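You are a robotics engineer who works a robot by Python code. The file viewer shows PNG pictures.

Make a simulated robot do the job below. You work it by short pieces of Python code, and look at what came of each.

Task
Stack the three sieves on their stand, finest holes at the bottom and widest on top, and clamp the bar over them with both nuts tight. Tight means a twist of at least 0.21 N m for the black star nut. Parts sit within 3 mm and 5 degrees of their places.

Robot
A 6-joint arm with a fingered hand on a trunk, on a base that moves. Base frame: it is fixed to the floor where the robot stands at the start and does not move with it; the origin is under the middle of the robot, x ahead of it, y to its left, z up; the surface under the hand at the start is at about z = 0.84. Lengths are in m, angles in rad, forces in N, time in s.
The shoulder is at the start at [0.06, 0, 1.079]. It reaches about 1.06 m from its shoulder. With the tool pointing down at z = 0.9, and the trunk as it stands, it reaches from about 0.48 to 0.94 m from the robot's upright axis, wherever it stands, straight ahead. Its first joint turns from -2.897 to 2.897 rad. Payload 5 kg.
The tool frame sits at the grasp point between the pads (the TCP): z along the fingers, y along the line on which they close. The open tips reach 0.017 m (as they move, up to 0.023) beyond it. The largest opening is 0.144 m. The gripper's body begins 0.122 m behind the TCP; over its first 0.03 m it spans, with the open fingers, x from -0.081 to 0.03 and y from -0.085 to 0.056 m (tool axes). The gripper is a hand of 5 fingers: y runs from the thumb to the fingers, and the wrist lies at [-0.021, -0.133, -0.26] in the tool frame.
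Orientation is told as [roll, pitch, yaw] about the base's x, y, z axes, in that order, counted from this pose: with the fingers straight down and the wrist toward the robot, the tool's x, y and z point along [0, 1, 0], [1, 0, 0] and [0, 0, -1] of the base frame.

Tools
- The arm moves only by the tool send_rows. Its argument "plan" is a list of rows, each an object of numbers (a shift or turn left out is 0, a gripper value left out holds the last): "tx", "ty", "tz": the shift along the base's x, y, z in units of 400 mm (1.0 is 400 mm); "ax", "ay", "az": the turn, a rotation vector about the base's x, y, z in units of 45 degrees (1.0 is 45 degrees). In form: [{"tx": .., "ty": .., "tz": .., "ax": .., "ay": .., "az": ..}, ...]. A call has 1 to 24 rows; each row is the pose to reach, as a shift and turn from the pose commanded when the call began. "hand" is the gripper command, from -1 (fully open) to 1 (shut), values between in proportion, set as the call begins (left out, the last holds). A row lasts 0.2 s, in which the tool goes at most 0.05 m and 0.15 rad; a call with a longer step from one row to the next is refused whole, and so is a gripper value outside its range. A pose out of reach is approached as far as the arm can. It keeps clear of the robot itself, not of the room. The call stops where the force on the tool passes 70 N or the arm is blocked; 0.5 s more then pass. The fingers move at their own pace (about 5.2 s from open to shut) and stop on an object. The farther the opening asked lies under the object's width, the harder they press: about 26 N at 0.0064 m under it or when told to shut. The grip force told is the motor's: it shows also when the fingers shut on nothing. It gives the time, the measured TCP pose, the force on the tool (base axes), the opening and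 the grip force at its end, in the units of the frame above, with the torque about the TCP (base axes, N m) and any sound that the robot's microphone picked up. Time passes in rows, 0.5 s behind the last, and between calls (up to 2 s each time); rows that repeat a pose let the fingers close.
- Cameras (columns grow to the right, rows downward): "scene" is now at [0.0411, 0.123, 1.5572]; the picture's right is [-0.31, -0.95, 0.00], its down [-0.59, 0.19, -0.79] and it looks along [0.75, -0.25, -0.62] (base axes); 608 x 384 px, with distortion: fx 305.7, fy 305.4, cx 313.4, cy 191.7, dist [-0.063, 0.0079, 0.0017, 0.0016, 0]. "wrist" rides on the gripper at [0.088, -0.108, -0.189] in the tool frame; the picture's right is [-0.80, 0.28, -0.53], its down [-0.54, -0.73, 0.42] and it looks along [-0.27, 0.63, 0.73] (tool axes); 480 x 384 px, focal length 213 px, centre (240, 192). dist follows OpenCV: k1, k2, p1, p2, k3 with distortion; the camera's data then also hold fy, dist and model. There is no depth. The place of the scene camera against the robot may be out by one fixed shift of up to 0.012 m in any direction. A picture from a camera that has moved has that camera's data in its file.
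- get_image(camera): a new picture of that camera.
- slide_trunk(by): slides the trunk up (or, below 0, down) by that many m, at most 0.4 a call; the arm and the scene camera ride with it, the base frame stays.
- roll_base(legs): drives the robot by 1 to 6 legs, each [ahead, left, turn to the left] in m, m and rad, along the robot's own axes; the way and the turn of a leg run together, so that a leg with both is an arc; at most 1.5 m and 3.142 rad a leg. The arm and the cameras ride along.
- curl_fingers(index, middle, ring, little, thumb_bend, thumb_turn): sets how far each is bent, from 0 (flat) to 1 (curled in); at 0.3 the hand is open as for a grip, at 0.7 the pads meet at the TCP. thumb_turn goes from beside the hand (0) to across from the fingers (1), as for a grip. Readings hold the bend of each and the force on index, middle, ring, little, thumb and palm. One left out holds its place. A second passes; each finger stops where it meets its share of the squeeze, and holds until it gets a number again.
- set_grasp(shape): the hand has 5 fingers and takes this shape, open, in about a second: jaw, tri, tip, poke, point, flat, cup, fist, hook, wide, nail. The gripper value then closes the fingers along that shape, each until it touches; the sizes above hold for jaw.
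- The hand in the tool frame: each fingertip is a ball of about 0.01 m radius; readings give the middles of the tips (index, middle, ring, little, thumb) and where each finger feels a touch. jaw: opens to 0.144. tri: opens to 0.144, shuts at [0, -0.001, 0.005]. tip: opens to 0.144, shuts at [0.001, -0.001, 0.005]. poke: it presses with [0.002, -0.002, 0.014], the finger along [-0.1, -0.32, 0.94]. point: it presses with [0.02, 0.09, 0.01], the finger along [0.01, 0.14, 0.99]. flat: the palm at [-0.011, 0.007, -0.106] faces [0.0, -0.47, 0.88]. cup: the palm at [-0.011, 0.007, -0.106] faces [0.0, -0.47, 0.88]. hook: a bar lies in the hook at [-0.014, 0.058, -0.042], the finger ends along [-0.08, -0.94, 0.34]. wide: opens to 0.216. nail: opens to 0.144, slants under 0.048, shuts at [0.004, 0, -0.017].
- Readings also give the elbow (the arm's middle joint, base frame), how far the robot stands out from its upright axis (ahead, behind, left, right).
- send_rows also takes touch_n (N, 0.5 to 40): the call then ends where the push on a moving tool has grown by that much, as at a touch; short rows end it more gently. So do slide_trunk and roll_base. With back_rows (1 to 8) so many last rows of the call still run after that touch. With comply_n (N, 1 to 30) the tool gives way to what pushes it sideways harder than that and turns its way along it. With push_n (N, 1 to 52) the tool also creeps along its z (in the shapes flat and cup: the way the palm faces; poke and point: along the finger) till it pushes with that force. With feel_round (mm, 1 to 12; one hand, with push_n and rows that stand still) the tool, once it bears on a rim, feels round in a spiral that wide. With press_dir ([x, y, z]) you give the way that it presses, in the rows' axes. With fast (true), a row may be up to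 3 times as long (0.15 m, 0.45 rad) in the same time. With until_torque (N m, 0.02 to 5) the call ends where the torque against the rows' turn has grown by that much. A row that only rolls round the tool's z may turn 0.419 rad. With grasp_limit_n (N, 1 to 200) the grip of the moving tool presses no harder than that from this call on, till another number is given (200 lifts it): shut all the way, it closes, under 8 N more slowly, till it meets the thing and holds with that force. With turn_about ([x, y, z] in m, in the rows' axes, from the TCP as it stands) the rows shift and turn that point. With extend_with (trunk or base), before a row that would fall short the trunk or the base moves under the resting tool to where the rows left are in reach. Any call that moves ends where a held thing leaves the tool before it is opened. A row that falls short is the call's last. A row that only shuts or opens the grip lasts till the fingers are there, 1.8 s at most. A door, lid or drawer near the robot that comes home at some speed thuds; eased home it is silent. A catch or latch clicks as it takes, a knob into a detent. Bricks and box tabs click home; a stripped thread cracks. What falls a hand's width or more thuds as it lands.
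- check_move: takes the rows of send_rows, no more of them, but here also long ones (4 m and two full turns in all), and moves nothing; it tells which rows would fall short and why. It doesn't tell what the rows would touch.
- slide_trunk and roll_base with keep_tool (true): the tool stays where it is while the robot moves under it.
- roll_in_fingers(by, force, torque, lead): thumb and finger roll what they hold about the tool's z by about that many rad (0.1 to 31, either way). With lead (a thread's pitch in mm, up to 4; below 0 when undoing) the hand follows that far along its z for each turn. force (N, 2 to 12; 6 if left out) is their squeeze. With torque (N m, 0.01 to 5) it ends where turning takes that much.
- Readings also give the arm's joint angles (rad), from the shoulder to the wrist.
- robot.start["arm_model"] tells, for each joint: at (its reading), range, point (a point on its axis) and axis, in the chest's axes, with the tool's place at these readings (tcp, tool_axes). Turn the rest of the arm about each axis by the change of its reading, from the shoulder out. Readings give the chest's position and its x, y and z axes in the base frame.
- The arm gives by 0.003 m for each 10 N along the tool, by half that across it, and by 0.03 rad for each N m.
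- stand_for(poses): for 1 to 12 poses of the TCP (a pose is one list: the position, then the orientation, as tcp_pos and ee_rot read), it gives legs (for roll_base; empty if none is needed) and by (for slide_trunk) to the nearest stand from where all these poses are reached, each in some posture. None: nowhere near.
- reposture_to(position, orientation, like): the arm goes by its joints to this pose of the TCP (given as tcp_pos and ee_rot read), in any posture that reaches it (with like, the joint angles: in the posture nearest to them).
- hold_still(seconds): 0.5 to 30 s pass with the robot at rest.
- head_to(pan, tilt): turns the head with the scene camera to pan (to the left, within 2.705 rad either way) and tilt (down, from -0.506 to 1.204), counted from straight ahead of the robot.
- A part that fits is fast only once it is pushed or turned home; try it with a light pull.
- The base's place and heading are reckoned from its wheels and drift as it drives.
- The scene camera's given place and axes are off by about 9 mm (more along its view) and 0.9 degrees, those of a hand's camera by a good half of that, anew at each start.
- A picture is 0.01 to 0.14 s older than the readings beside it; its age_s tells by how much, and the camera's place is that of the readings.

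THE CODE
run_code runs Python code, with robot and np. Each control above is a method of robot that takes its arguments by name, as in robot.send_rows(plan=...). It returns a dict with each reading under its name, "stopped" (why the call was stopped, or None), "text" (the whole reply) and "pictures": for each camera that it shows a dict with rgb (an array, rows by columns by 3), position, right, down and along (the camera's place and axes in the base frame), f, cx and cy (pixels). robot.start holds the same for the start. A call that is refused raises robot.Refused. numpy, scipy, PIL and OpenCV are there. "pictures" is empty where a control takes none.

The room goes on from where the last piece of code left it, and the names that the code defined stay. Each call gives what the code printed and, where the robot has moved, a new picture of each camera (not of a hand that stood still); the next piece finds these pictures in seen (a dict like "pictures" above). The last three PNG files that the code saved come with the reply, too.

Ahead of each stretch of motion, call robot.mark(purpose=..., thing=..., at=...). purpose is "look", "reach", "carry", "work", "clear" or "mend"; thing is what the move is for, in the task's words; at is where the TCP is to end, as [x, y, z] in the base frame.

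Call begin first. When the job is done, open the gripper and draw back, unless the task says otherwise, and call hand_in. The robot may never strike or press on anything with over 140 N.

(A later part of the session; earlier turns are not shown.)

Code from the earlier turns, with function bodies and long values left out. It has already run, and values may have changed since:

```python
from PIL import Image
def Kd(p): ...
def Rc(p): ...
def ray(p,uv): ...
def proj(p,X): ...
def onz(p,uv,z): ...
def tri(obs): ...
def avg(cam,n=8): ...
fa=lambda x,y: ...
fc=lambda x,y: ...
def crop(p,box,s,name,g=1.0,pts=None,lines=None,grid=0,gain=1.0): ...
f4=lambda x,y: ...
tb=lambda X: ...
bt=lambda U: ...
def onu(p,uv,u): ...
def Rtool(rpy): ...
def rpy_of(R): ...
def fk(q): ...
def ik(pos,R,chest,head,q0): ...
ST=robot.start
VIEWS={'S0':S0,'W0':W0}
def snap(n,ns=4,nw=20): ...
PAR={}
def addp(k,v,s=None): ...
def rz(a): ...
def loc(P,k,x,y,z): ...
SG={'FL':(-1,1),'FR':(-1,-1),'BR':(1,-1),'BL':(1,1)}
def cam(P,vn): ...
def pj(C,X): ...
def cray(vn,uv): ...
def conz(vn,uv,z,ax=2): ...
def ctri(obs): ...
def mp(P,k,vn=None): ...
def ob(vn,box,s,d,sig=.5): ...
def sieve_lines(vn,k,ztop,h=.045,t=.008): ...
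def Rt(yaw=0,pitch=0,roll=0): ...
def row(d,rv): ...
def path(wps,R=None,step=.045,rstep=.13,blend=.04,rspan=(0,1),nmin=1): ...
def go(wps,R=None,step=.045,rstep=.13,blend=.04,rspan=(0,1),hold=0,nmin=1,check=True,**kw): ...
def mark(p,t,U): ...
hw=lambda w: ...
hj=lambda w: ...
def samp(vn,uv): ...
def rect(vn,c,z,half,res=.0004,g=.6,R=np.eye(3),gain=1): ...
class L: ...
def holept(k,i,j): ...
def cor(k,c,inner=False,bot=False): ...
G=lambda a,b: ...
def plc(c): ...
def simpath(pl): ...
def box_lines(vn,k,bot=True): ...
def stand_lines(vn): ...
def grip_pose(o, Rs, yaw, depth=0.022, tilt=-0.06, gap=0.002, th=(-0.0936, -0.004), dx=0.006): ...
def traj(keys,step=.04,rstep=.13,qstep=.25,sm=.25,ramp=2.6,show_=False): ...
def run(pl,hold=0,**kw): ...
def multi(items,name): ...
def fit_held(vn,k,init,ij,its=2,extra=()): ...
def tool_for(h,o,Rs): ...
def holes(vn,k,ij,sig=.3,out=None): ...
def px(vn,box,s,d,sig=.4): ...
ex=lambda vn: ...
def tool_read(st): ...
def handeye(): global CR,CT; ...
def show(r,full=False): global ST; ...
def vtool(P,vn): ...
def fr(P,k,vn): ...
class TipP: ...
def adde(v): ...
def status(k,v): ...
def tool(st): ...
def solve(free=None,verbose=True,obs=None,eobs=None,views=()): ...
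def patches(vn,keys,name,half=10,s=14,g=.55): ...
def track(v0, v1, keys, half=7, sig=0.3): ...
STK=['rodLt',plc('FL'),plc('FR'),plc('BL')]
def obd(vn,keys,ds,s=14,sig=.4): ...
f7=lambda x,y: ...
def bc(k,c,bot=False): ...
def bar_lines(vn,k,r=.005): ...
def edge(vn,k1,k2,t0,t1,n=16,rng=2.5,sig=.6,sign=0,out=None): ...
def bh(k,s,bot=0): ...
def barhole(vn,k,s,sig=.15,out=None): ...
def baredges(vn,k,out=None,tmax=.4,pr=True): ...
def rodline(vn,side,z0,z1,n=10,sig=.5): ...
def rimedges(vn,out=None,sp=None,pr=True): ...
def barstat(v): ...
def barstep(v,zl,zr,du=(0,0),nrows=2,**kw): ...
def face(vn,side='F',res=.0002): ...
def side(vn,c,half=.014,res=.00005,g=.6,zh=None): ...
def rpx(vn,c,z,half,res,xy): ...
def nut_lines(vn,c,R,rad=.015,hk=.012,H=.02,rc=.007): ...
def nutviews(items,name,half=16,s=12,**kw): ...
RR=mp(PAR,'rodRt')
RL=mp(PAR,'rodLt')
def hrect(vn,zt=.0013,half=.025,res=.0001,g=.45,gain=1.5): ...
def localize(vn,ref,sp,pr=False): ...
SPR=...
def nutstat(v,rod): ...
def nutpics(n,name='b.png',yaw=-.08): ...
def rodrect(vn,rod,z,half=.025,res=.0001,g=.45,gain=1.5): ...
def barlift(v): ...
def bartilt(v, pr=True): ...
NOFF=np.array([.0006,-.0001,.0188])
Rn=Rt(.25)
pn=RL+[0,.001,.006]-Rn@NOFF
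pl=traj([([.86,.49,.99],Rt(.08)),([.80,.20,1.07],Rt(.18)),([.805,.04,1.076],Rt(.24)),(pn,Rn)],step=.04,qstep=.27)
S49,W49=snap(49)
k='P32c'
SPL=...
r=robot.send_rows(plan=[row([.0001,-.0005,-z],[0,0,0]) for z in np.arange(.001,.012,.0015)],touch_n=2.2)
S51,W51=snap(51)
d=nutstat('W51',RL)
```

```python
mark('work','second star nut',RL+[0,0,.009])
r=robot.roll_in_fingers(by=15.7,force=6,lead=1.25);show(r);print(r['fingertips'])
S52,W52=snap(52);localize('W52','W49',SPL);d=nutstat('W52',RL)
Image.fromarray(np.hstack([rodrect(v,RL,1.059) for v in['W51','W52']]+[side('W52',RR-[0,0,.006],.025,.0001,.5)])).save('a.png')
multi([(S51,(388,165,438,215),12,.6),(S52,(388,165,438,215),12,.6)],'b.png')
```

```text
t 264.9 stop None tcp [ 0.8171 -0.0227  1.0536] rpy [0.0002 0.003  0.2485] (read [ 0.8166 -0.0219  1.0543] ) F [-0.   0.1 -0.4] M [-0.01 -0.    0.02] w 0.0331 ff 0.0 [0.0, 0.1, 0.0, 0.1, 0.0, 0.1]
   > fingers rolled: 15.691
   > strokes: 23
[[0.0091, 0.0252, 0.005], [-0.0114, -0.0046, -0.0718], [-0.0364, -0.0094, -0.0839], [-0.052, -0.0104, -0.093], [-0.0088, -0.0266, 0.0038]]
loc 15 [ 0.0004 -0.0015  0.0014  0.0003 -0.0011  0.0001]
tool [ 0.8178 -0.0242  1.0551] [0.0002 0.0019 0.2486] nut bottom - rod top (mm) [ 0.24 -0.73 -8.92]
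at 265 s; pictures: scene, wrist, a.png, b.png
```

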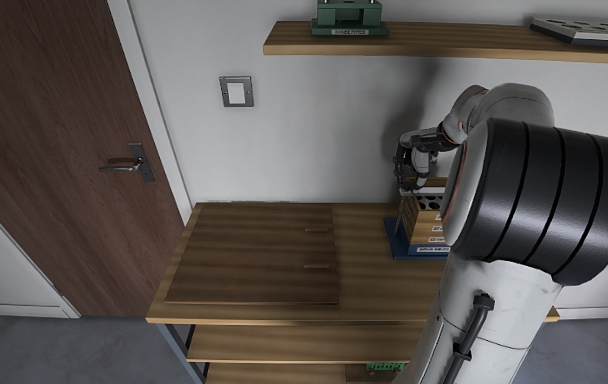

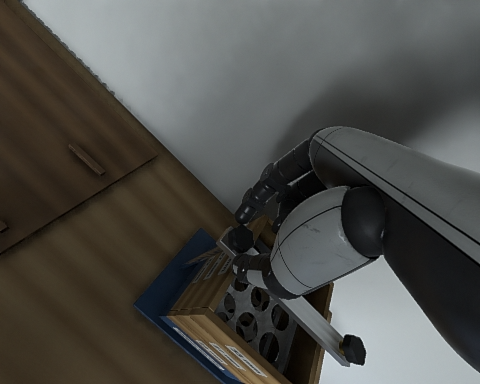

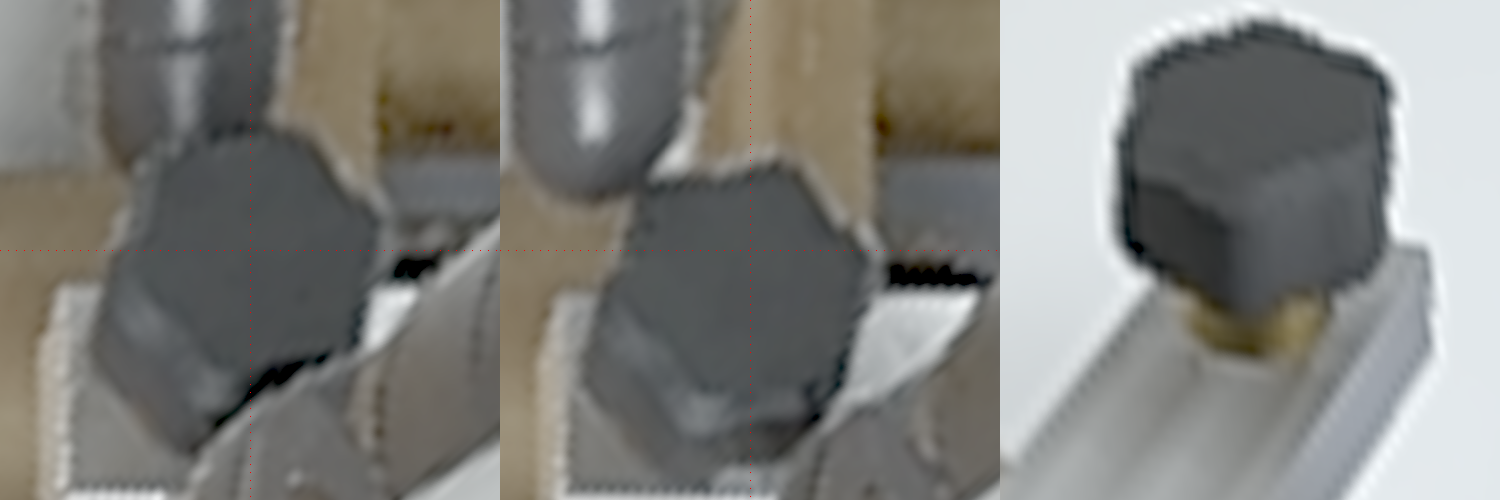

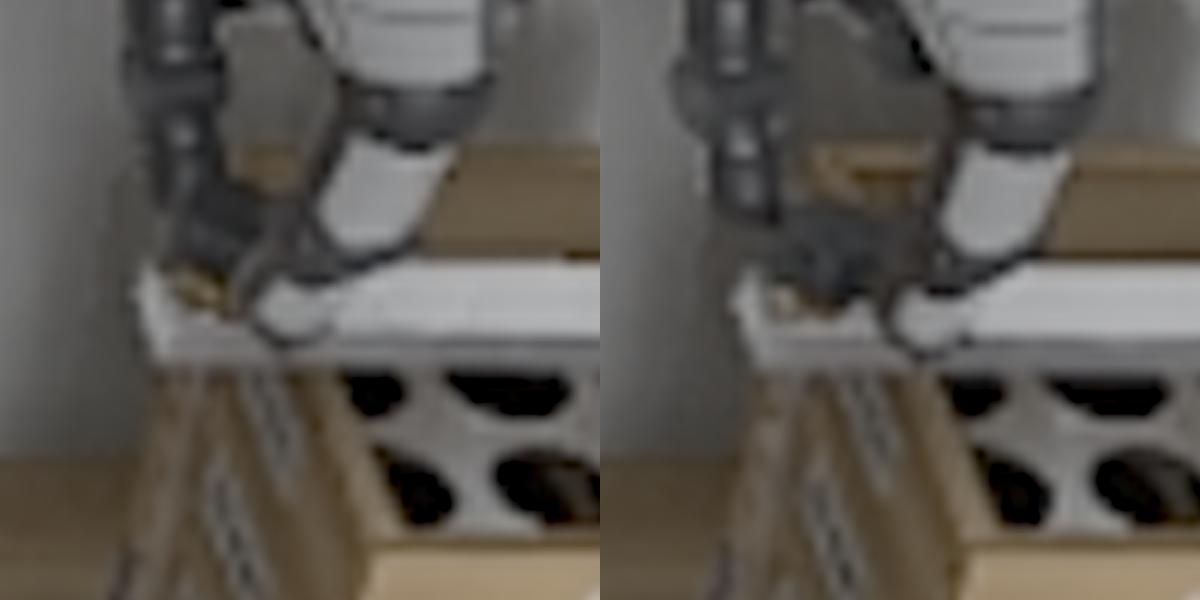

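```python
r=robot.roll_in_fingers(by=5,force=10,torque=.32,lead=1.25);show(r);print(r['fingertips'])
S53,W53=snap(53);localize('W53','W49',SPL);d=nutstat('W53',RL)
Image.fromarray(np.hstack([rodrect(v,RL,1.054) for v in['W52','W53']]+[side('W53',RR-[0,0,.006],.025,.0001,.5)])).save('a.png')
multi([(S52,(388,165,438,215),12,.6),(S53,(388,165,438,215),12,.6)],'b.png')
```

```text
t 287.9 stop None tcp [ 0.8178 -0.0235  1.0538] rpy [0.0006 0.0016 0.2521] (read [ 0.8175 -0.0229  1.0537] ) F [ 0.3 -0.5 -0.4] M [ 0.02 -0.02 -0.03] w 0.0305 ff 0.0 [0.1, 0.1, 0.0, 0.0, 0.0, 0.0]
   > mean force: [-0.31, -0.22, 0.09]
   > fingers rolled: 5.027
   > strokes: 10
[[0.0101, 0.0248, 0.0055], [-0.0114, -0.0046, -0.0718], [-0.0346, -0.0087, -0.0826], [-0.052, -0.0104, -0.093], [-0.0102, -0.0248, 0.0042]]
loc 15 [-0.0002 -0.001   0.0004  0.0017  0.0004 -0.0001]
tool [ 0.8176 -0.0242  1.054 ] [0.0023 0.0016 0.252 ] nut bottom - rod top (mm) [  0.05  -0.68 -10.02]
at 288 s; pictures: scene, wrist, a.png, b.png
```

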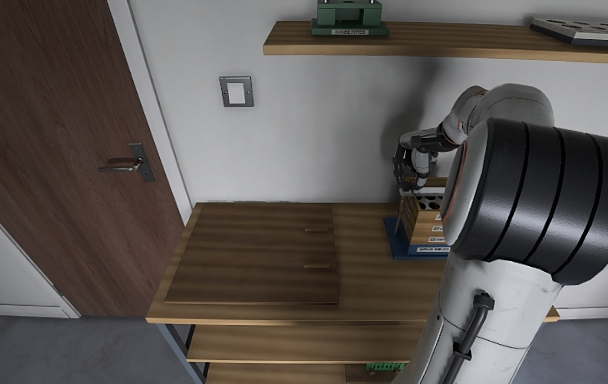

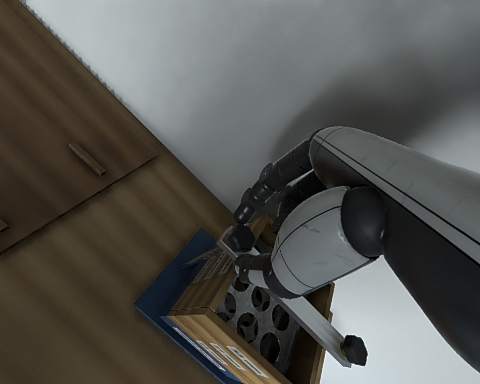

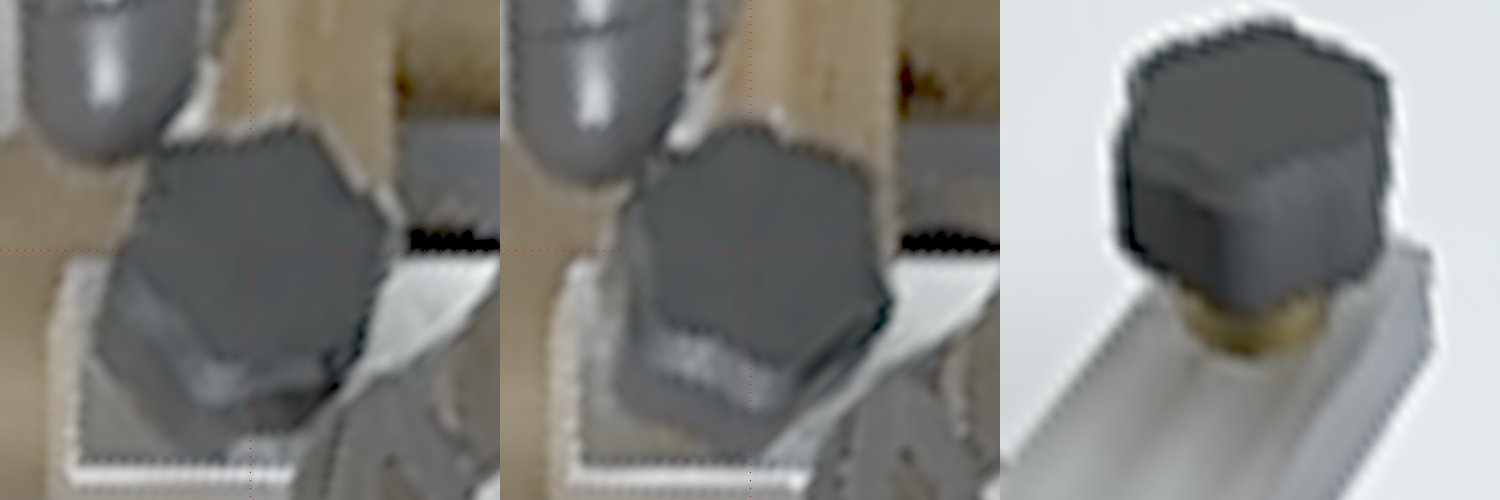

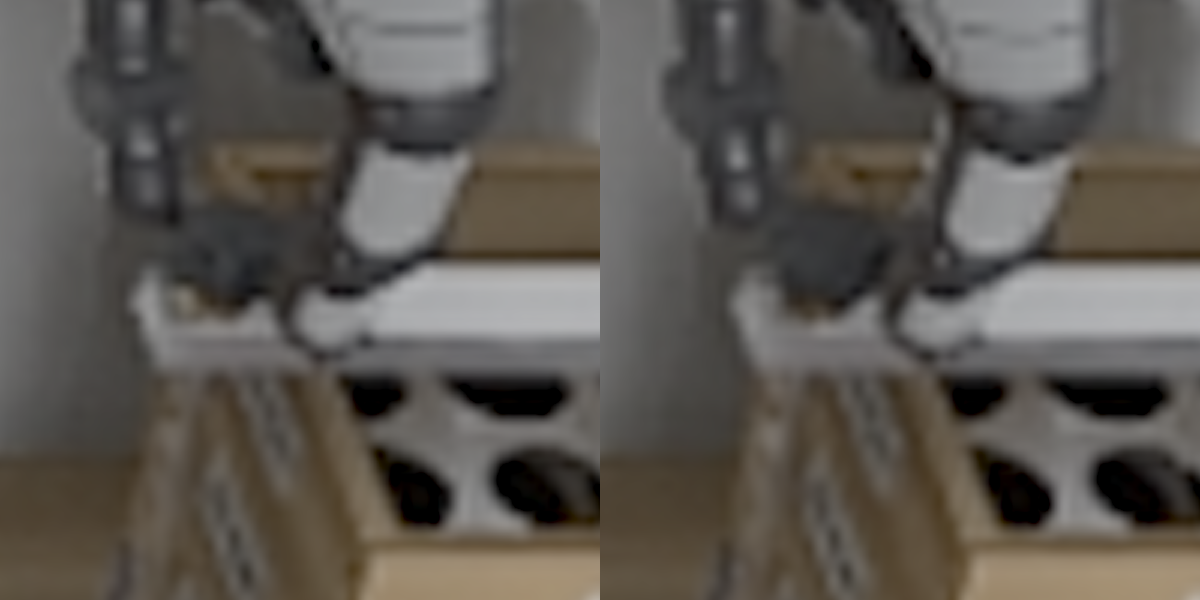

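```python
import inspect
print(ST['text'] if 'text' in ST else ST.keys())
print(tool(ST))
S,W=snap(54)
crop(S,(370,140,510,270),6,'s54.png',1.0)
from PIL import Image
Image.fromarray(np.clip(W['rgb'],0,255).astype(np.uint8)).resize((960,768),Image.LANCZOS).save('w54.png')
```

```text
clock: 287.9
tcp_pos: [0.767, -0.2839, 1.0537]
ee_rot: [-0.001, 0.004, -0.076]
contact_force: [0.1, -0.6, -0.4]
mean force: [-0.31, -0.22, 0.09]
moment: [0.01, -0.02, -0.03]
grip_width: 0.0305
finger_force: 0.0
shape: tip
bend: [0.62, 0.95, 0.97, 0.99, 0.64, 1.0]
finger forces: [0.1, 0.1, 0.0, 0.0, 0.0, 0.0]
fingertips: [[0.0101, 0.0248, 0.0055], [-0.0114, -0.0046, -0.0718], [-0.0346, -0.0087, -0.0826], [-0.052, -0.0104, -0.093], [-0.0102, -0.0248, 0.0042]]
joint angles: [0.733, 0.229, 0.0, 1.682, 0.314, 0.902, -1.208]
elbow: [0.3377, -0.028, 1.4135]
trunk travel left (down, up): [-0.488, 0.102]
robot x, y, heading: [0.188, 0.0527, 0.002]
stands out: [0.643, 0.319, 0.319, 0.427]
chest position: [0.1888, 0.0522, 1.0791]
chest axes: [[1.0, 0.0003, -0.0008], [-0.0003, 1.0, 0.0005], [0.0008, -0.0005, 1.0]]
head pan, tilt: [-0.319, 0.665]
fingers rolled: 5.027
strokes: 10
(array([ 0.8178, -0.0235,  1.0538]), array([[-0.2495,  0.9684, -0.0017],
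       [ 0.9684,  0.2495,  0.0002],
       [ 0.0006, -0.0016, -1.    ]]))
at 288 s; pictures: s54.png, w54.png
```

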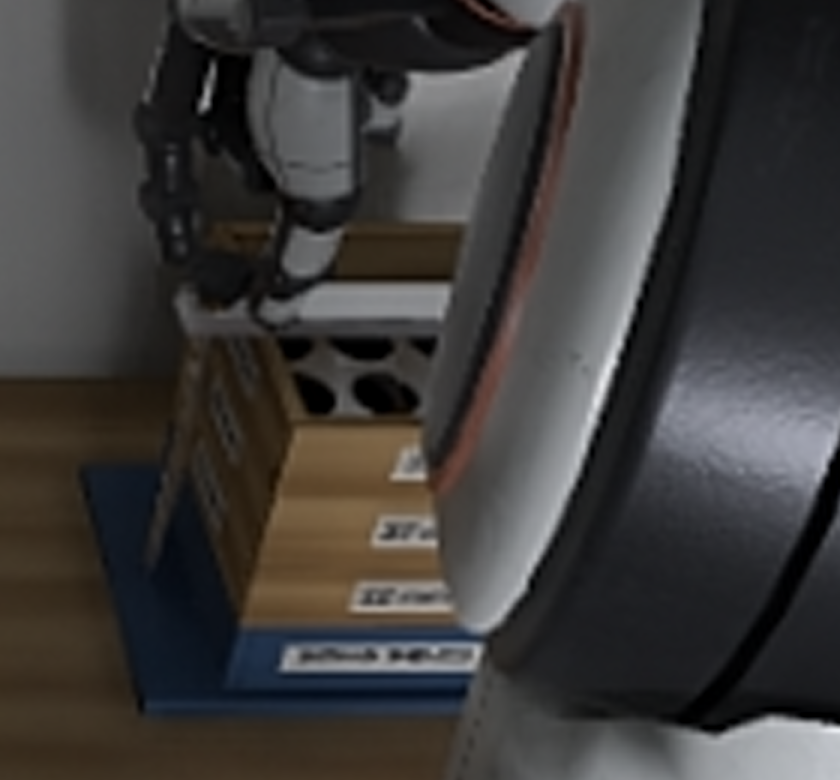

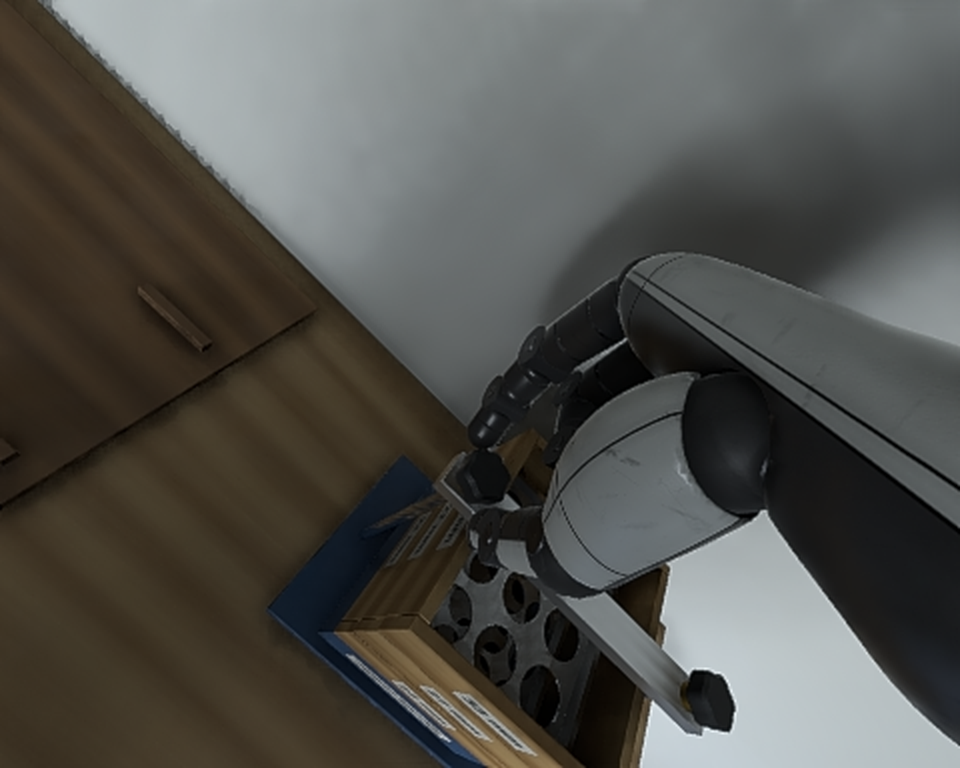

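```python
multi([(W,(205,195,285,285),8,.5),(W,(315,310,385,380),8,.5)],'w54z.png')
a=np.hstack([rodrect('W52',RL,1.054),rodrect('W53',RL,1.054),rodrect('W54',RL,1.054)])
Image.fromarray(a.astype(np.uint8)).save('rr.png')
```

```text
at 288 s; pictures: w54z.png, rr.png
```

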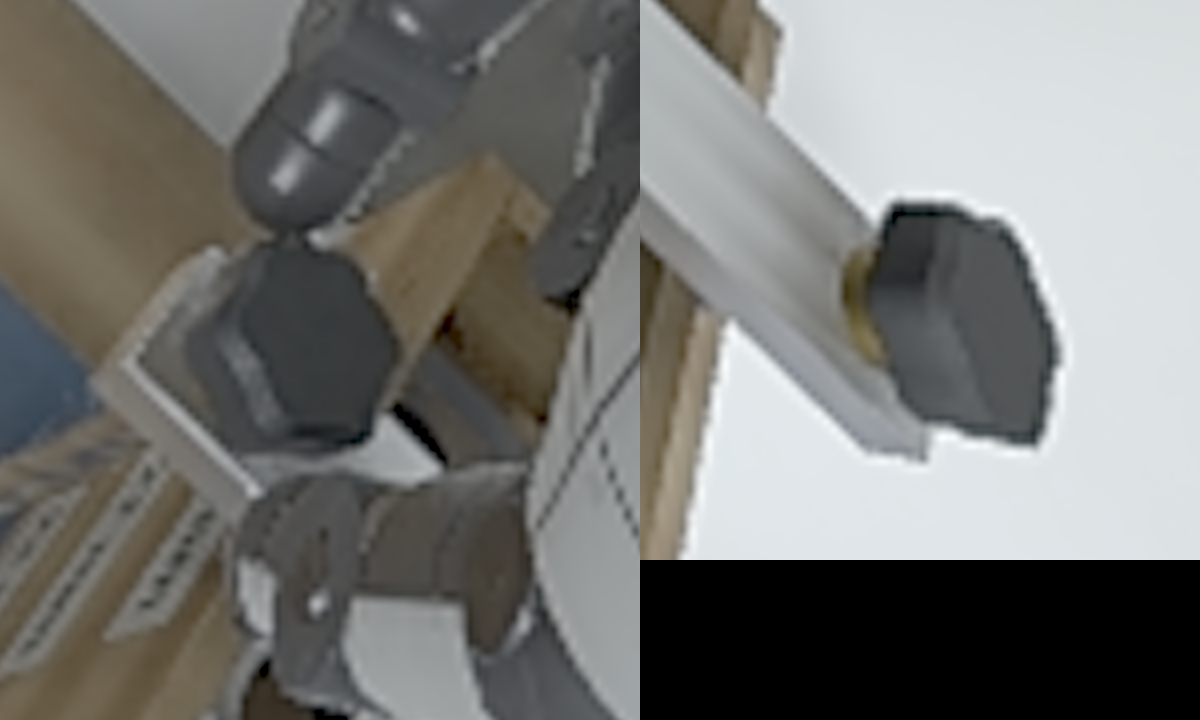

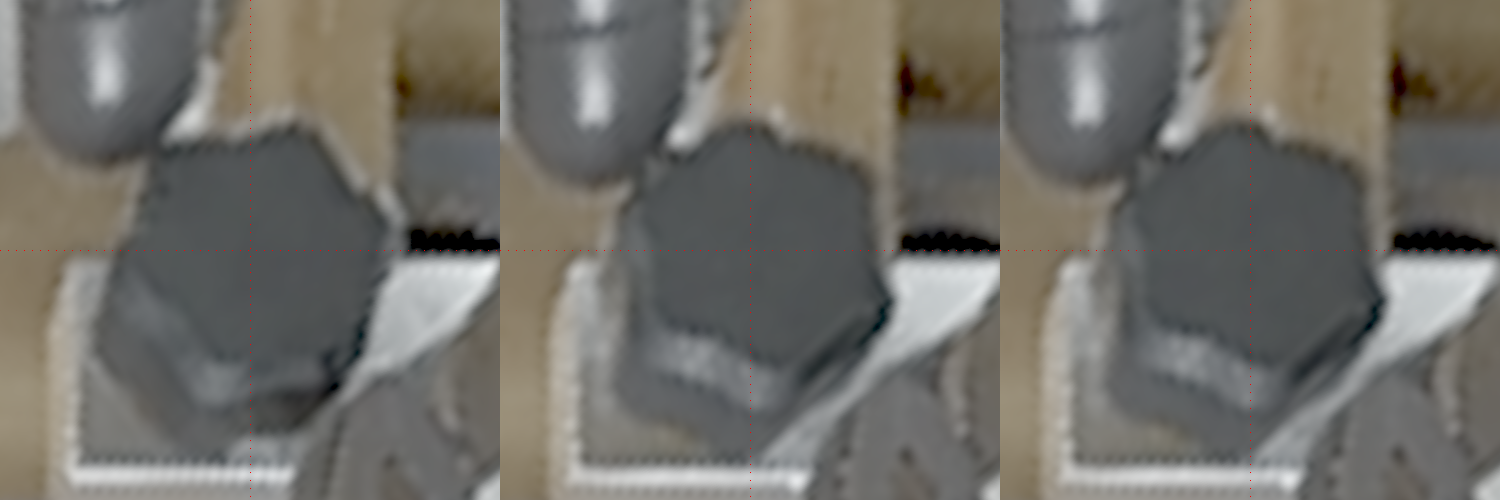

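```python
mark('work','second star nut',[0.8176,-0.0235,1.053])
r=robot.roll_in_fingers(by=5,force=10,torque=.32,lead=1.25);show(r,True)
S,W=snap(55)
multi([(W,(205,195,285,285),8,.5),(W,(315,310,385,380),8,.5)],'w55z.png')
localize('W55','W49',SPL)
a=np.hstack([rodrect('W53',RL,1.054),rodrect('W55',RL,1.054)])
Image.fromarray(a.astype(np.uint8)).save('rr.png')
```

```text
t 310.8 stop None tcp [ 0.8185 -0.0234  1.0511] rpy [0.0005 0.0028 0.2516] (read [ 0.8182 -0.023   1.0523] ) F [ 1.  -0.7 -1.5] M [-0.02  0.02 -0.04] w 0.0286 ff 0.0 [0.0, 0.0, 0.0, 0.0, 0.1, 0.0]
   > clock: 310.8
   > tcp_pos: [0.7676, -0.2842, 1.0523]
   > ee_rot: [-0.001, 0.004, -0.076]
   > contact_force: [0.7, -1.0, -1.5]
   > mean force: [-1.11, 0.26, 0.1]
   > moment: [-0.01, 0.02, -0.04]
   > grip_width: 0.0286
   > finger_force: 0.0
   > shape: tip
   > bend: [0.62, 0.96, 0.97, 0.98, 0.65, 1.0]
   > finger forces: [0.0, 0.0, 0.0, 0.0, 0.1, 0.0]
   > fingertips: [[0.0094, 0.0247, 0.0067], [-0.0127, -0.0044, -0.0726], [-0.0357, -0.0085, -0.0833], [-0.052, -0.0101, -0.0919], [-0.0102, -0.0252, 0.0053]]
   > joint angles: [0.733, 0.23, 0.0, 1.684, 0.316, 0.899, -1.208]
   > elbow: [0.3351, -0.0271, 1.4147]
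   > trunk travel left (down, up): [-0.488, 0.102]
   > robot x, y, heading: [0.188, 0.0527, 0.002]
   > stands out: [0.643, 0.319, 0.319, 0.427]
   > chest position: [0.1888, 0.0522, 1.0791]
   > chest axes: [[1.0, 0.0003, -0.0008], [-0.0003, 1.0, 0.0005], [0.0008, -0.0005, 1.0]]
   > head pan, tilt: [-0.319, 0.665]
   > fingers rolled: 5.009
   > strokes: 10
loc 15 [-0.0006 -0.0013  0.0016  0.0019 -0.0003 -0.0006]
at 311 s; pictures: scene, wrist, w55z.png, rr.png
```

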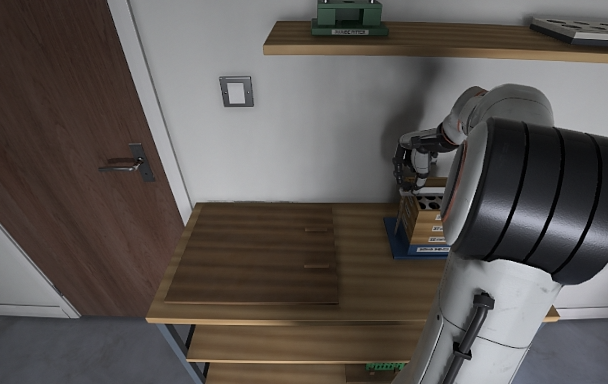

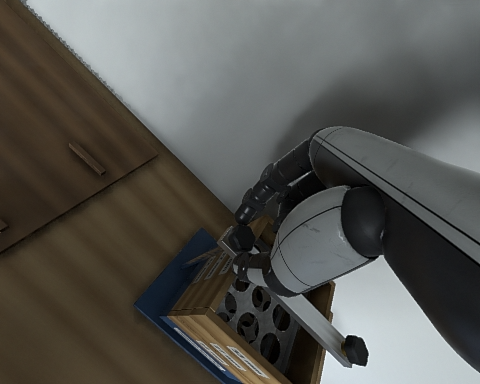

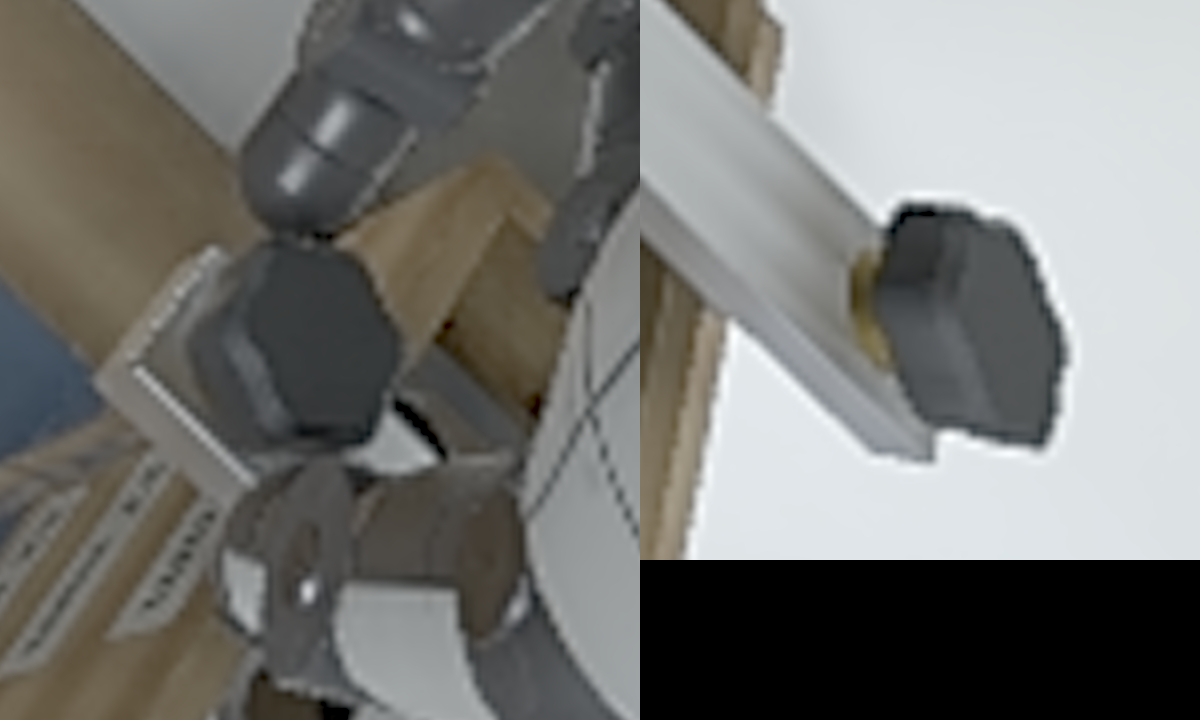

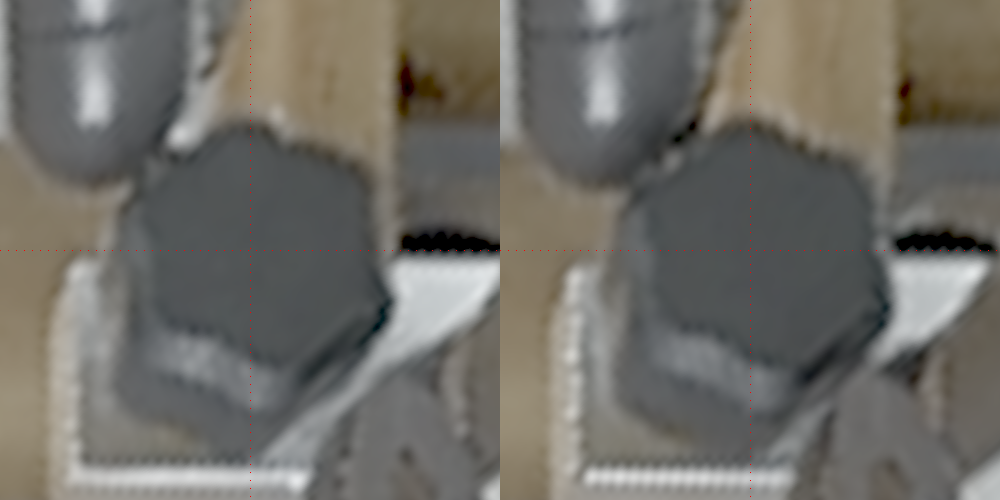

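```python
nutstat('W55',RL)
t,R=vtool(PAR,'W55');print('pinch centre',t+R@np.array([0.0,-0.0003,.0055]),'rod',RL,'NOFF',NOFF)
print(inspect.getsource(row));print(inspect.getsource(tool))
```

```text
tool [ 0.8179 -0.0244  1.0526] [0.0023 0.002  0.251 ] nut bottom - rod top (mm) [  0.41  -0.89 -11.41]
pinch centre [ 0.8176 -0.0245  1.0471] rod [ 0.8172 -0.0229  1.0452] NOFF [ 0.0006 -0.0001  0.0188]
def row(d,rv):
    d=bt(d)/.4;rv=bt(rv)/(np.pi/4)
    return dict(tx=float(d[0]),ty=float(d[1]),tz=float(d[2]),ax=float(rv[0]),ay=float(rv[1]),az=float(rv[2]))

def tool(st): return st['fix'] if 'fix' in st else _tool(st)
at 311 s; pictures: none, as the robot has not moved
```

```python
mark('work','second star nut',[0.8175,-0.023,1.053])
pl=[row(np.array([-0.0002,0.0008,0.0006]),np.zeros(3))]*6
r=robot.send_rows(plan=pl,hand=1.0,grasp_limit_n=25);show(r,True)
```

```text
t 312.5 stop None tcp [ 0.8162 -0.0227  1.0518] rpy [0.0006 0.0034 0.2518] (read [ 0.8184 -0.0225  1.0523] ) F [-1.6 -1.  -0.4] M [-0.02  0.06  0.01] w 0.0256 ff 17.8 [15.7, 0.1, 0.0, 0.0, 16.4, 0.0]
   > clock: 312.5
   > tcp_pos: [0.768, -0.2838, 1.0523]
   > ee_rot: [-0.001, 0.004, -0.074]
   > contact_force: [-1.8, -0.4, -0.4]
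   > mean force: [-0.75, -0.16, 0.18]
   > moment: [0.0, 0.06, 0.01]
   > grip_width: 0.0256
   > finger_force: 17.8
   > shape: tip
   > bend: [0.63, 0.99, 1.0, 1.0, 0.63, 1.0]
   > finger forces: [15.7, 0.1, 0.0, 0.0, 16.4, 0.0]
   > fingertips: [[0.0006, 0.0207, 0.0049], [-0.0128, -0.0042, -0.0791], [-0.0352, -0.0094, -0.0883], [-0.0525, -0.0086, -0.0964], [-0.0009, -0.0233, 0.0039]]
   > touch: [[0.0004, 0.0154, 0.005], -, -, -, [0.0011, -0.0147, 0.0045]]
   > joint angles: [0.731, 0.227, 0.0, 1.688, 0.316, 0.899, -1.208]
   > elbow: [0.3366, -0.0265, 1.4173]
   > joints allow a turn about the tool's z of: [2.793, -1.396]
   > trunk travel left (down, up): [-0.488, 0.102]
   > robot x, y, heading: [0.188, 0.0527, 0.002]
   > stands out: [0.641, 0.319, 0.319, 0.426]
   > chest position: [0.1888, 0.0522, 1.0791]
   > chest axes: [[1.0, 0.0003, -0.0008], [-0.0003, 1.0, 0.0006], [0.0008, -0.0006, 1.0]]
   > head pan, tilt: [-0.319, 0.665]
at 313 s; pictures: scene, wrist
```

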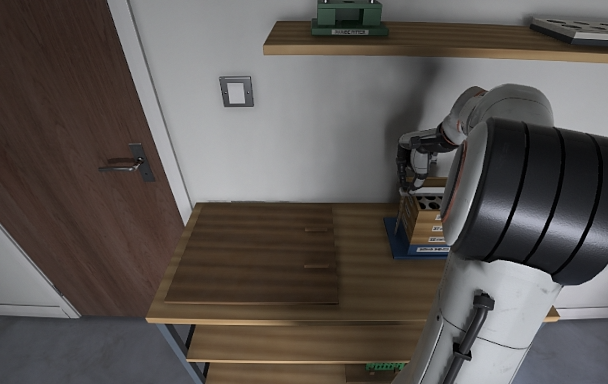

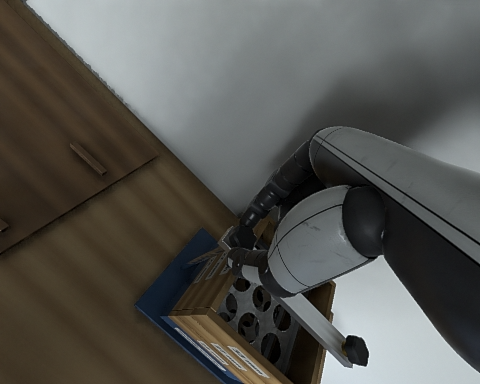

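```python
S,W=snap(56)
pl=[row(np.zeros(3),np.array([0,0,-0.035*(i+1)])) for i in range(20)]
print(robot.check_move(plan=pl)['text'])
r=robot.send_rows(plan=pl,until_torque=0.30);show(r,True)
ms=[]
for i in range(12):
    g=robot.get_image(camera='wrist')
    if 'moment' in g: ms.append(g['moment'])
print(np.array(ms).mean(0) if ms else g.keys(), np.array(ms).std(0) if ms else '')
S,W=snap(57)
a=np.hstack([rodrect('W56',RL,1.054),rodrect('W57',RL,1.054)])
Image.fromarray(a.astype(np.uint8)).save('rr.png')
```

```text
every row is in reach
fingertips at the last pose, as now bent (base frame): [[0.783, -0.297, 1.048], [0.755, -0.288, 1.132], [0.736, -0.302, 1.142], [0.724, -0.314, 1.15], [0.75, -0.268, 1.049]]
t 317.9 stop stopped in row 19: the torque grew by the amount asked; the commanded pose is now the measured one tcp [ 0.8168 -0.0223  1.0512] rpy [ 0.0005  0.0001 -0.3456] (read [ 0.8162 -0.023   1.0526] ) F [-1.7 -0.5  0.4] M [ 0.   -0.06  0.36] w 0.023 ff 24.4 [24.8, 0.0, 0.0, 0.1, 26.2, 0.0]
   > clock: 317.9
   > tcp_pos: [0.7657, -0.2835, 1.0526]
   > ee_rot: [0.002, 0.002, -0.672]
   > contact_force: [-1.8, 0.1, 0.4]
   > moment: [-0.02, -0.06, 0.36]
   > grip_width: 0.023
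   > finger_force: 24.4
   > shape: tip
   > bend: [0.63, 1.0, 1.0, 1.0, 0.64, 1.0]
   > finger forces: [24.8, 0.0, 0.0, 0.1, 26.2, 0.0]
   > fingertips: [[0.0011, 0.022, 0.0049], [-0.0123, -0.0028, -0.0824], [-0.0353, -0.0066, -0.0938], [-0.0516, -0.0066, -0.1002], [-0.0009, -0.0215, 0.0038]]
   > touch: [[-0.0017, 0.0146, 0.0051], -, -, -, [-0.0001, -0.0146, 0.0043]]
   > joint angles: [0.592, 0.133, 0.0, 1.805, -0.257, 0.651, -0.026]
   > elbow: [0.3179, 0.0067, 1.4232]
   > joints allow a turn about the tool's z of: [2.094, -2.094]
   > trunk travel left (down, up): [-0.488, 0.102]
   > robot x, y, heading: [0.188, 0.0527, 0.002]
   > stands out: [0.64, 0.319, 0.319, 0.425]
   > chest position: [0.1887, 0.0523, 1.0791]
   > chest axes: [[1.0, 0.0003, -0.0007], [-0.0003, 1.0, 0.0004], [0.0007, -0.0004, 1.0]]
   > head pan, tilt: [-0.319, 0.665]
   > stopped in row 19: the torque grew by the amount asked; the commanded pose is now the measured one
dict_keys(['stopped', 'text', 'taken', 'pictures'])
at 318 s; pictures: scene, wrist, rr.png
```

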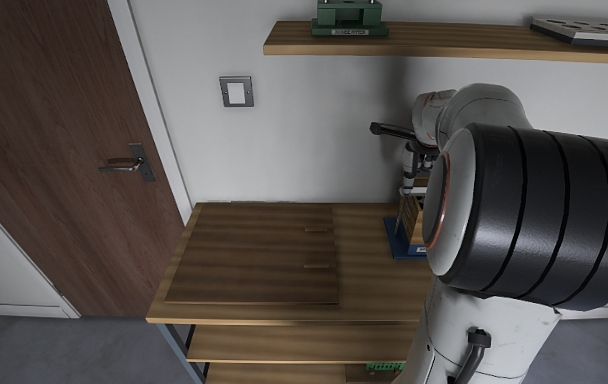

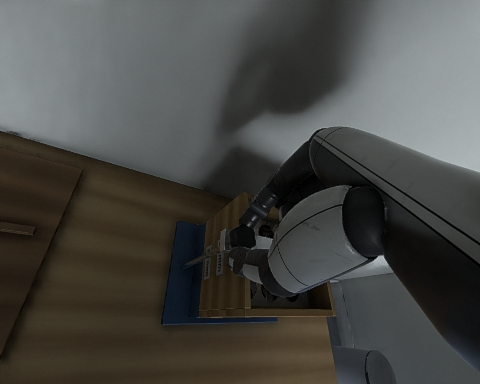

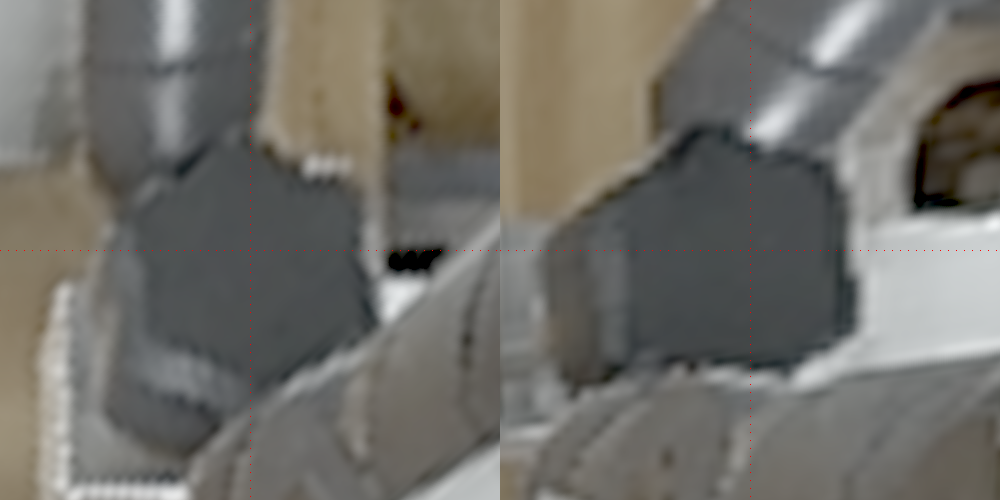

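```python
multi([(VIEWS['W57'],(150,170,345,335),5,.55)],'w57z.png')
```

```text
at 318 s; pictures: w57z.png
```

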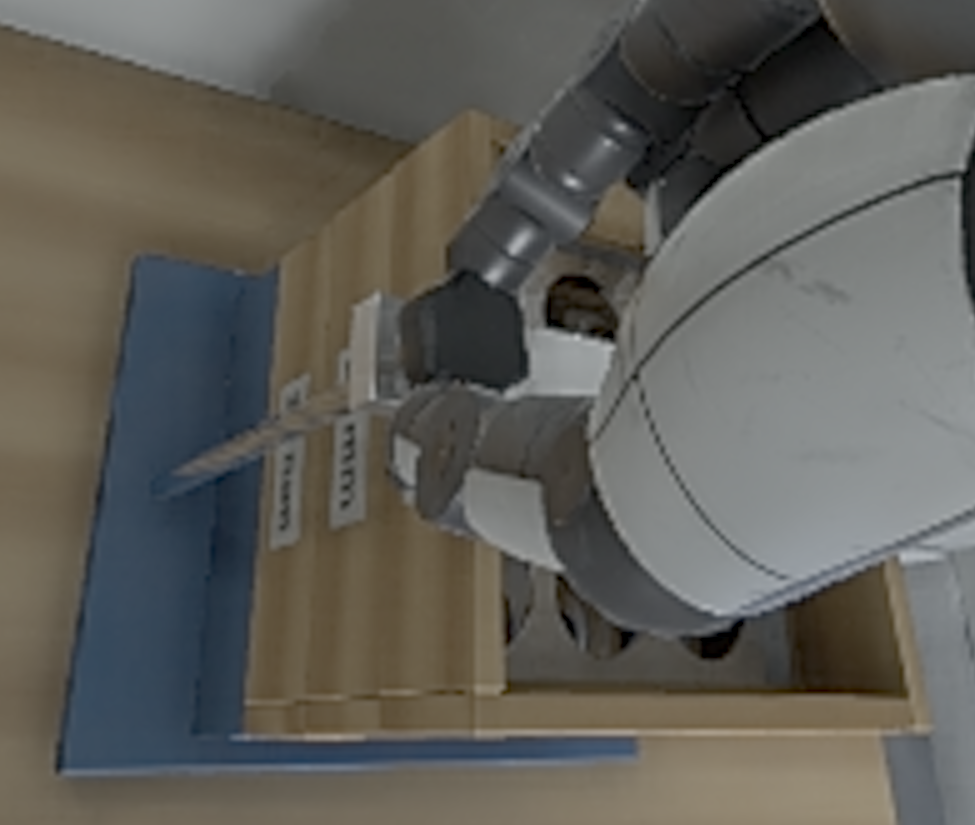

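```python
G=np.array([0.8178,-0.2135,1.064])
pl=traj([((0.817,-0.023,1.076),None),((0.8175,-0.12,1.080),Rt(0.05,0,0)),((0.8178,-0.2135,1.076),Rt(0.3,0,0)),(G,None)],step=.03,show_=True)
z=row(np.zeros(3),np.zeros(3))
pl=[z]*4+pl
print(len(pl),robot.check_move(plan=pl)['text'])
```

```text
rows 10 ikerr 0.0 shelf 0.081 qmin [ 0.59  0.12  0.    1.21 -0.26  0.64 -1.56] qmax [ 1.03  0.54  0.    1.81  0.26  1.29 -0.02]
[ 0.817 -0.023  1.062] [ 0.    0.   -0.35]
[ 0.817 -0.035  1.074] [ 0.   0.  -0.3]
[ 0.817 -0.055  1.077] [ 0.    0.   -0.21]
[ 0.817 -0.077  1.078] [ 0.    0.   -0.13]
[ 0.817 -0.102  1.079] [ 0.    0.   -0.03]
[ 0.818 -0.131  1.079] [0.   0.   0.07]
[ 0.818 -0.159  1.078] [0.   0.   0.15]
[ 0.818 -0.188  1.077] [ 0.   -0.    0.23]
[ 0.818 -0.21   1.074] [ 0.   -0.    0.29]
[ 0.818 -0.214  1.064] [0.  0.  0.3]
14 every row is in reach
fingertips at the last pose, as now bent (base frame): [[0.729, -0.464, 1.06], [0.703, -0.477, 1.148], [0.698, -0.5, 1.158], [0.698, -0.517, 1.165], [0.684, -0.465, 1.061]]
at 318 s; pictures: scene, wrist
```

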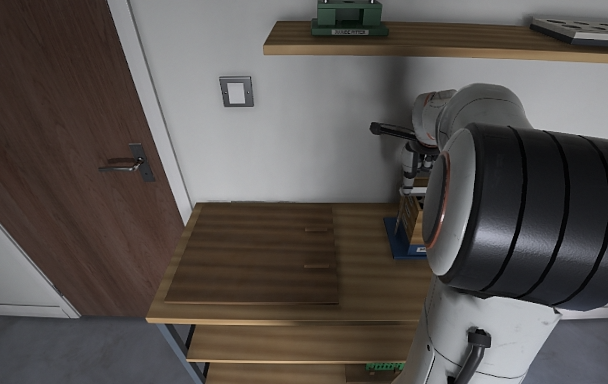

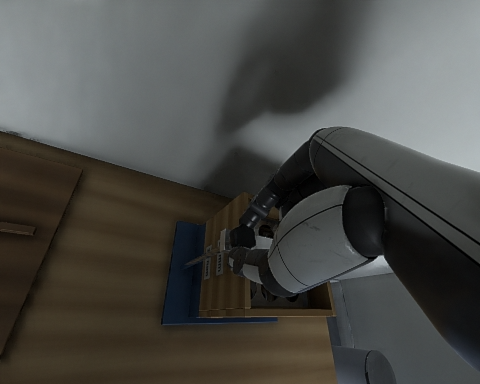

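```python
mark('clear','second star nut',tool(ST)[0])
r=robot.send_rows(plan=[z],hand=hj(.05));show(r)
if r['grip_width']>0.042:
    mark('reach','first star nut',[0.8178,-0.2135,1.053])
    pl=traj([((0.817,-0.023,1.076),None),((0.8175,-0.12,1.080),Rt(0.05,0,0)),((0.8178,-0.2135,1.076),Rt(0.3,0,0)),(G,None)],step=.03)
    r=run(pl)
    S,W=snap(58);localize('W58','W39',SPR);nutstat('W58',RR)
    try: print(bartilt('W58'))
    except Exception as e: print(e)
    Image.fromarray(rodrect('W58',RR,1.054,half=.04).astype(np.uint8)).save('rr.png')
    multi([(W,(130,170,330,340),5,.55)],'w58z.png')
```

```text
t 319.5 stop None tcp [ 0.8161 -0.0224  1.0522] rpy [ 0.0038  0.0053 -0.3574] (read [ 0.8164 -0.023   1.0528] ) F [0.7 0.  0.2] M [0.03 0.03 0.05] w 0.0491 ff 0.1 [0.1, 0.0, 0.0, 0.0, 0.0, 0.1]
   > mean force: [-0.46, 0.23, -0.31]
   > joints allow a turn about the tool's z of: [2.094, -2.094]
rows 10 ikerr 0.0 shelf 0.081 qmin [ 0.59  0.13  0.    1.21 -0.27  0.66 -1.56] qmax [ 1.03  0.54  0.    1.81  0.26  1.29 -0.01]
t 322.0 stop None tcp [ 0.8188 -0.2159  1.0636] rpy [0.0019 0.     0.3029] (read [ 0.8196 -0.2147  1.0643] ) F [-0.8 -0.1 -0.6] M [ 0.01  0.   -0.01] w 0.0488 ff 0.0 [0.0, 0.0, 0.0, 0.0, 0.0, 0.0]
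   > joints allow a turn about the tool's z of: [2.618, -0.698]
loc 16 [ 0.0016 -0.0022  0.0006  0.0042  0.0004 -0.0019]
tool [ 0.8202 -0.2175  1.0639] [ 0.006  -0.0009  0.3011] nut bottom - rod top (mm) [ 1.85 -3.48 -0.1 ]
W58 bar tilt 0.012 lift at left rod mm 2.0
0.01200000000000002
at 322 s; pictures: scene, wrist, rr.png, w58z.png
```

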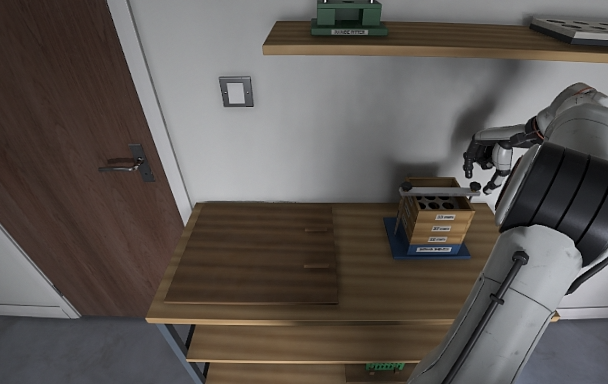

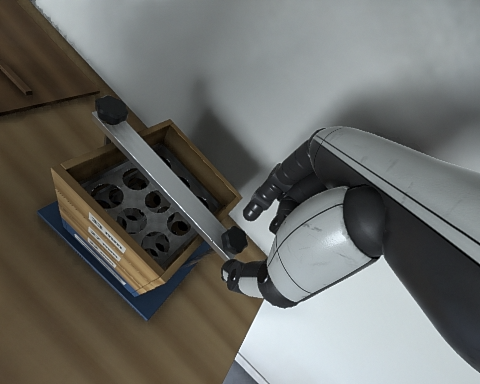

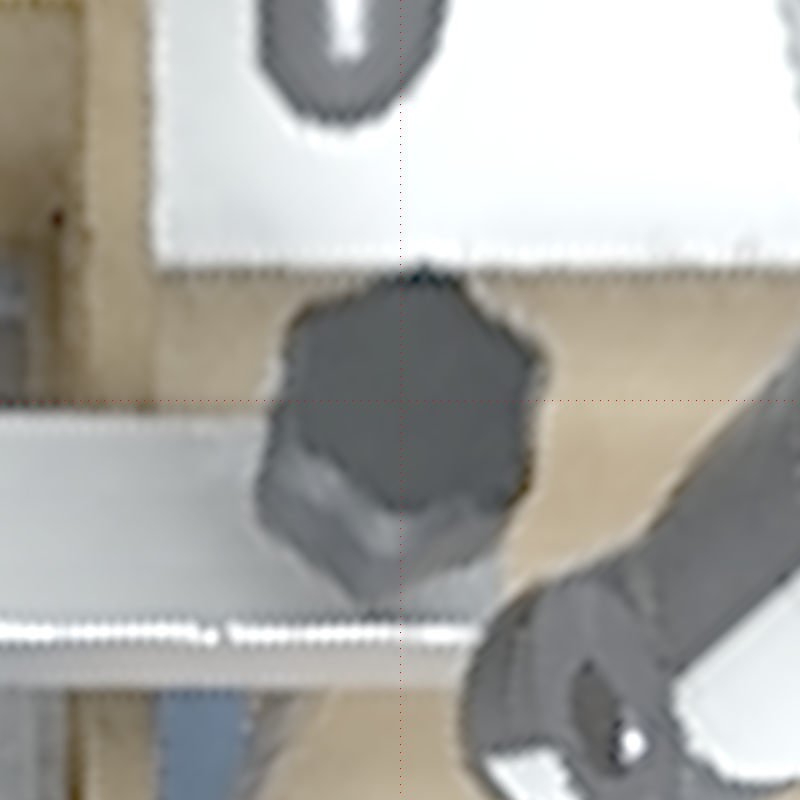

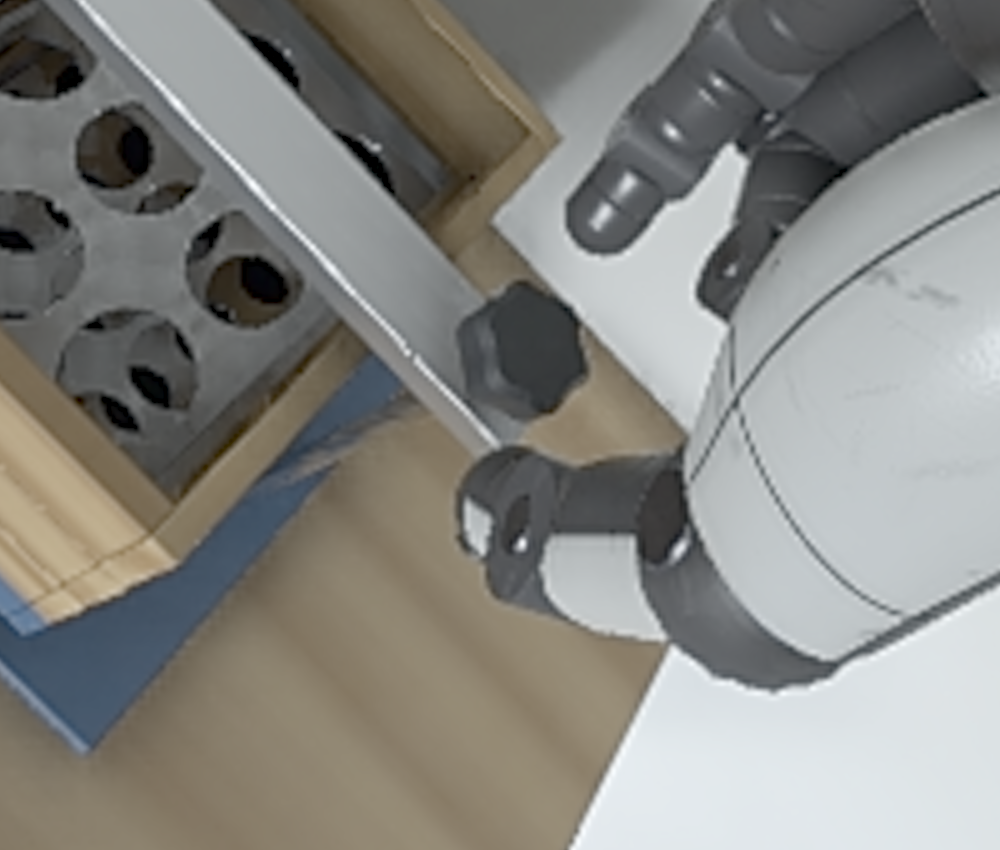

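```python
print([k for k in VIEWS][-44:])
multi([(VIEWS['S58'],(385,165,495,265),8,.7)],'s58.png')
multi([(VIEWS['W58'],(75,85,175,185),8,.6)],'w58l.png')
```

```text
['S37', 'W37', 'S38', 'W38', 'S39', 'W39', 'S40', 'W40', 'S41', 'W41', 'S42', 'W42', 'S43', 'W43', 'S44', 'W44', 'S45', 'W45', 'S46', 'W46', 'S47', 'W47', 'S48', 'W48', 'S49', 'W49', 'S50', 'W50', 'S51', 'W51', 'S52', 'W52', 'S53', 'W53', 'S54', 'W54', 'S55', 'W55', 'S56', 'W56', 'S57', 'W57', 'S58', 'W58']
at 322 s; pictures: s58.png, w58l.png
```

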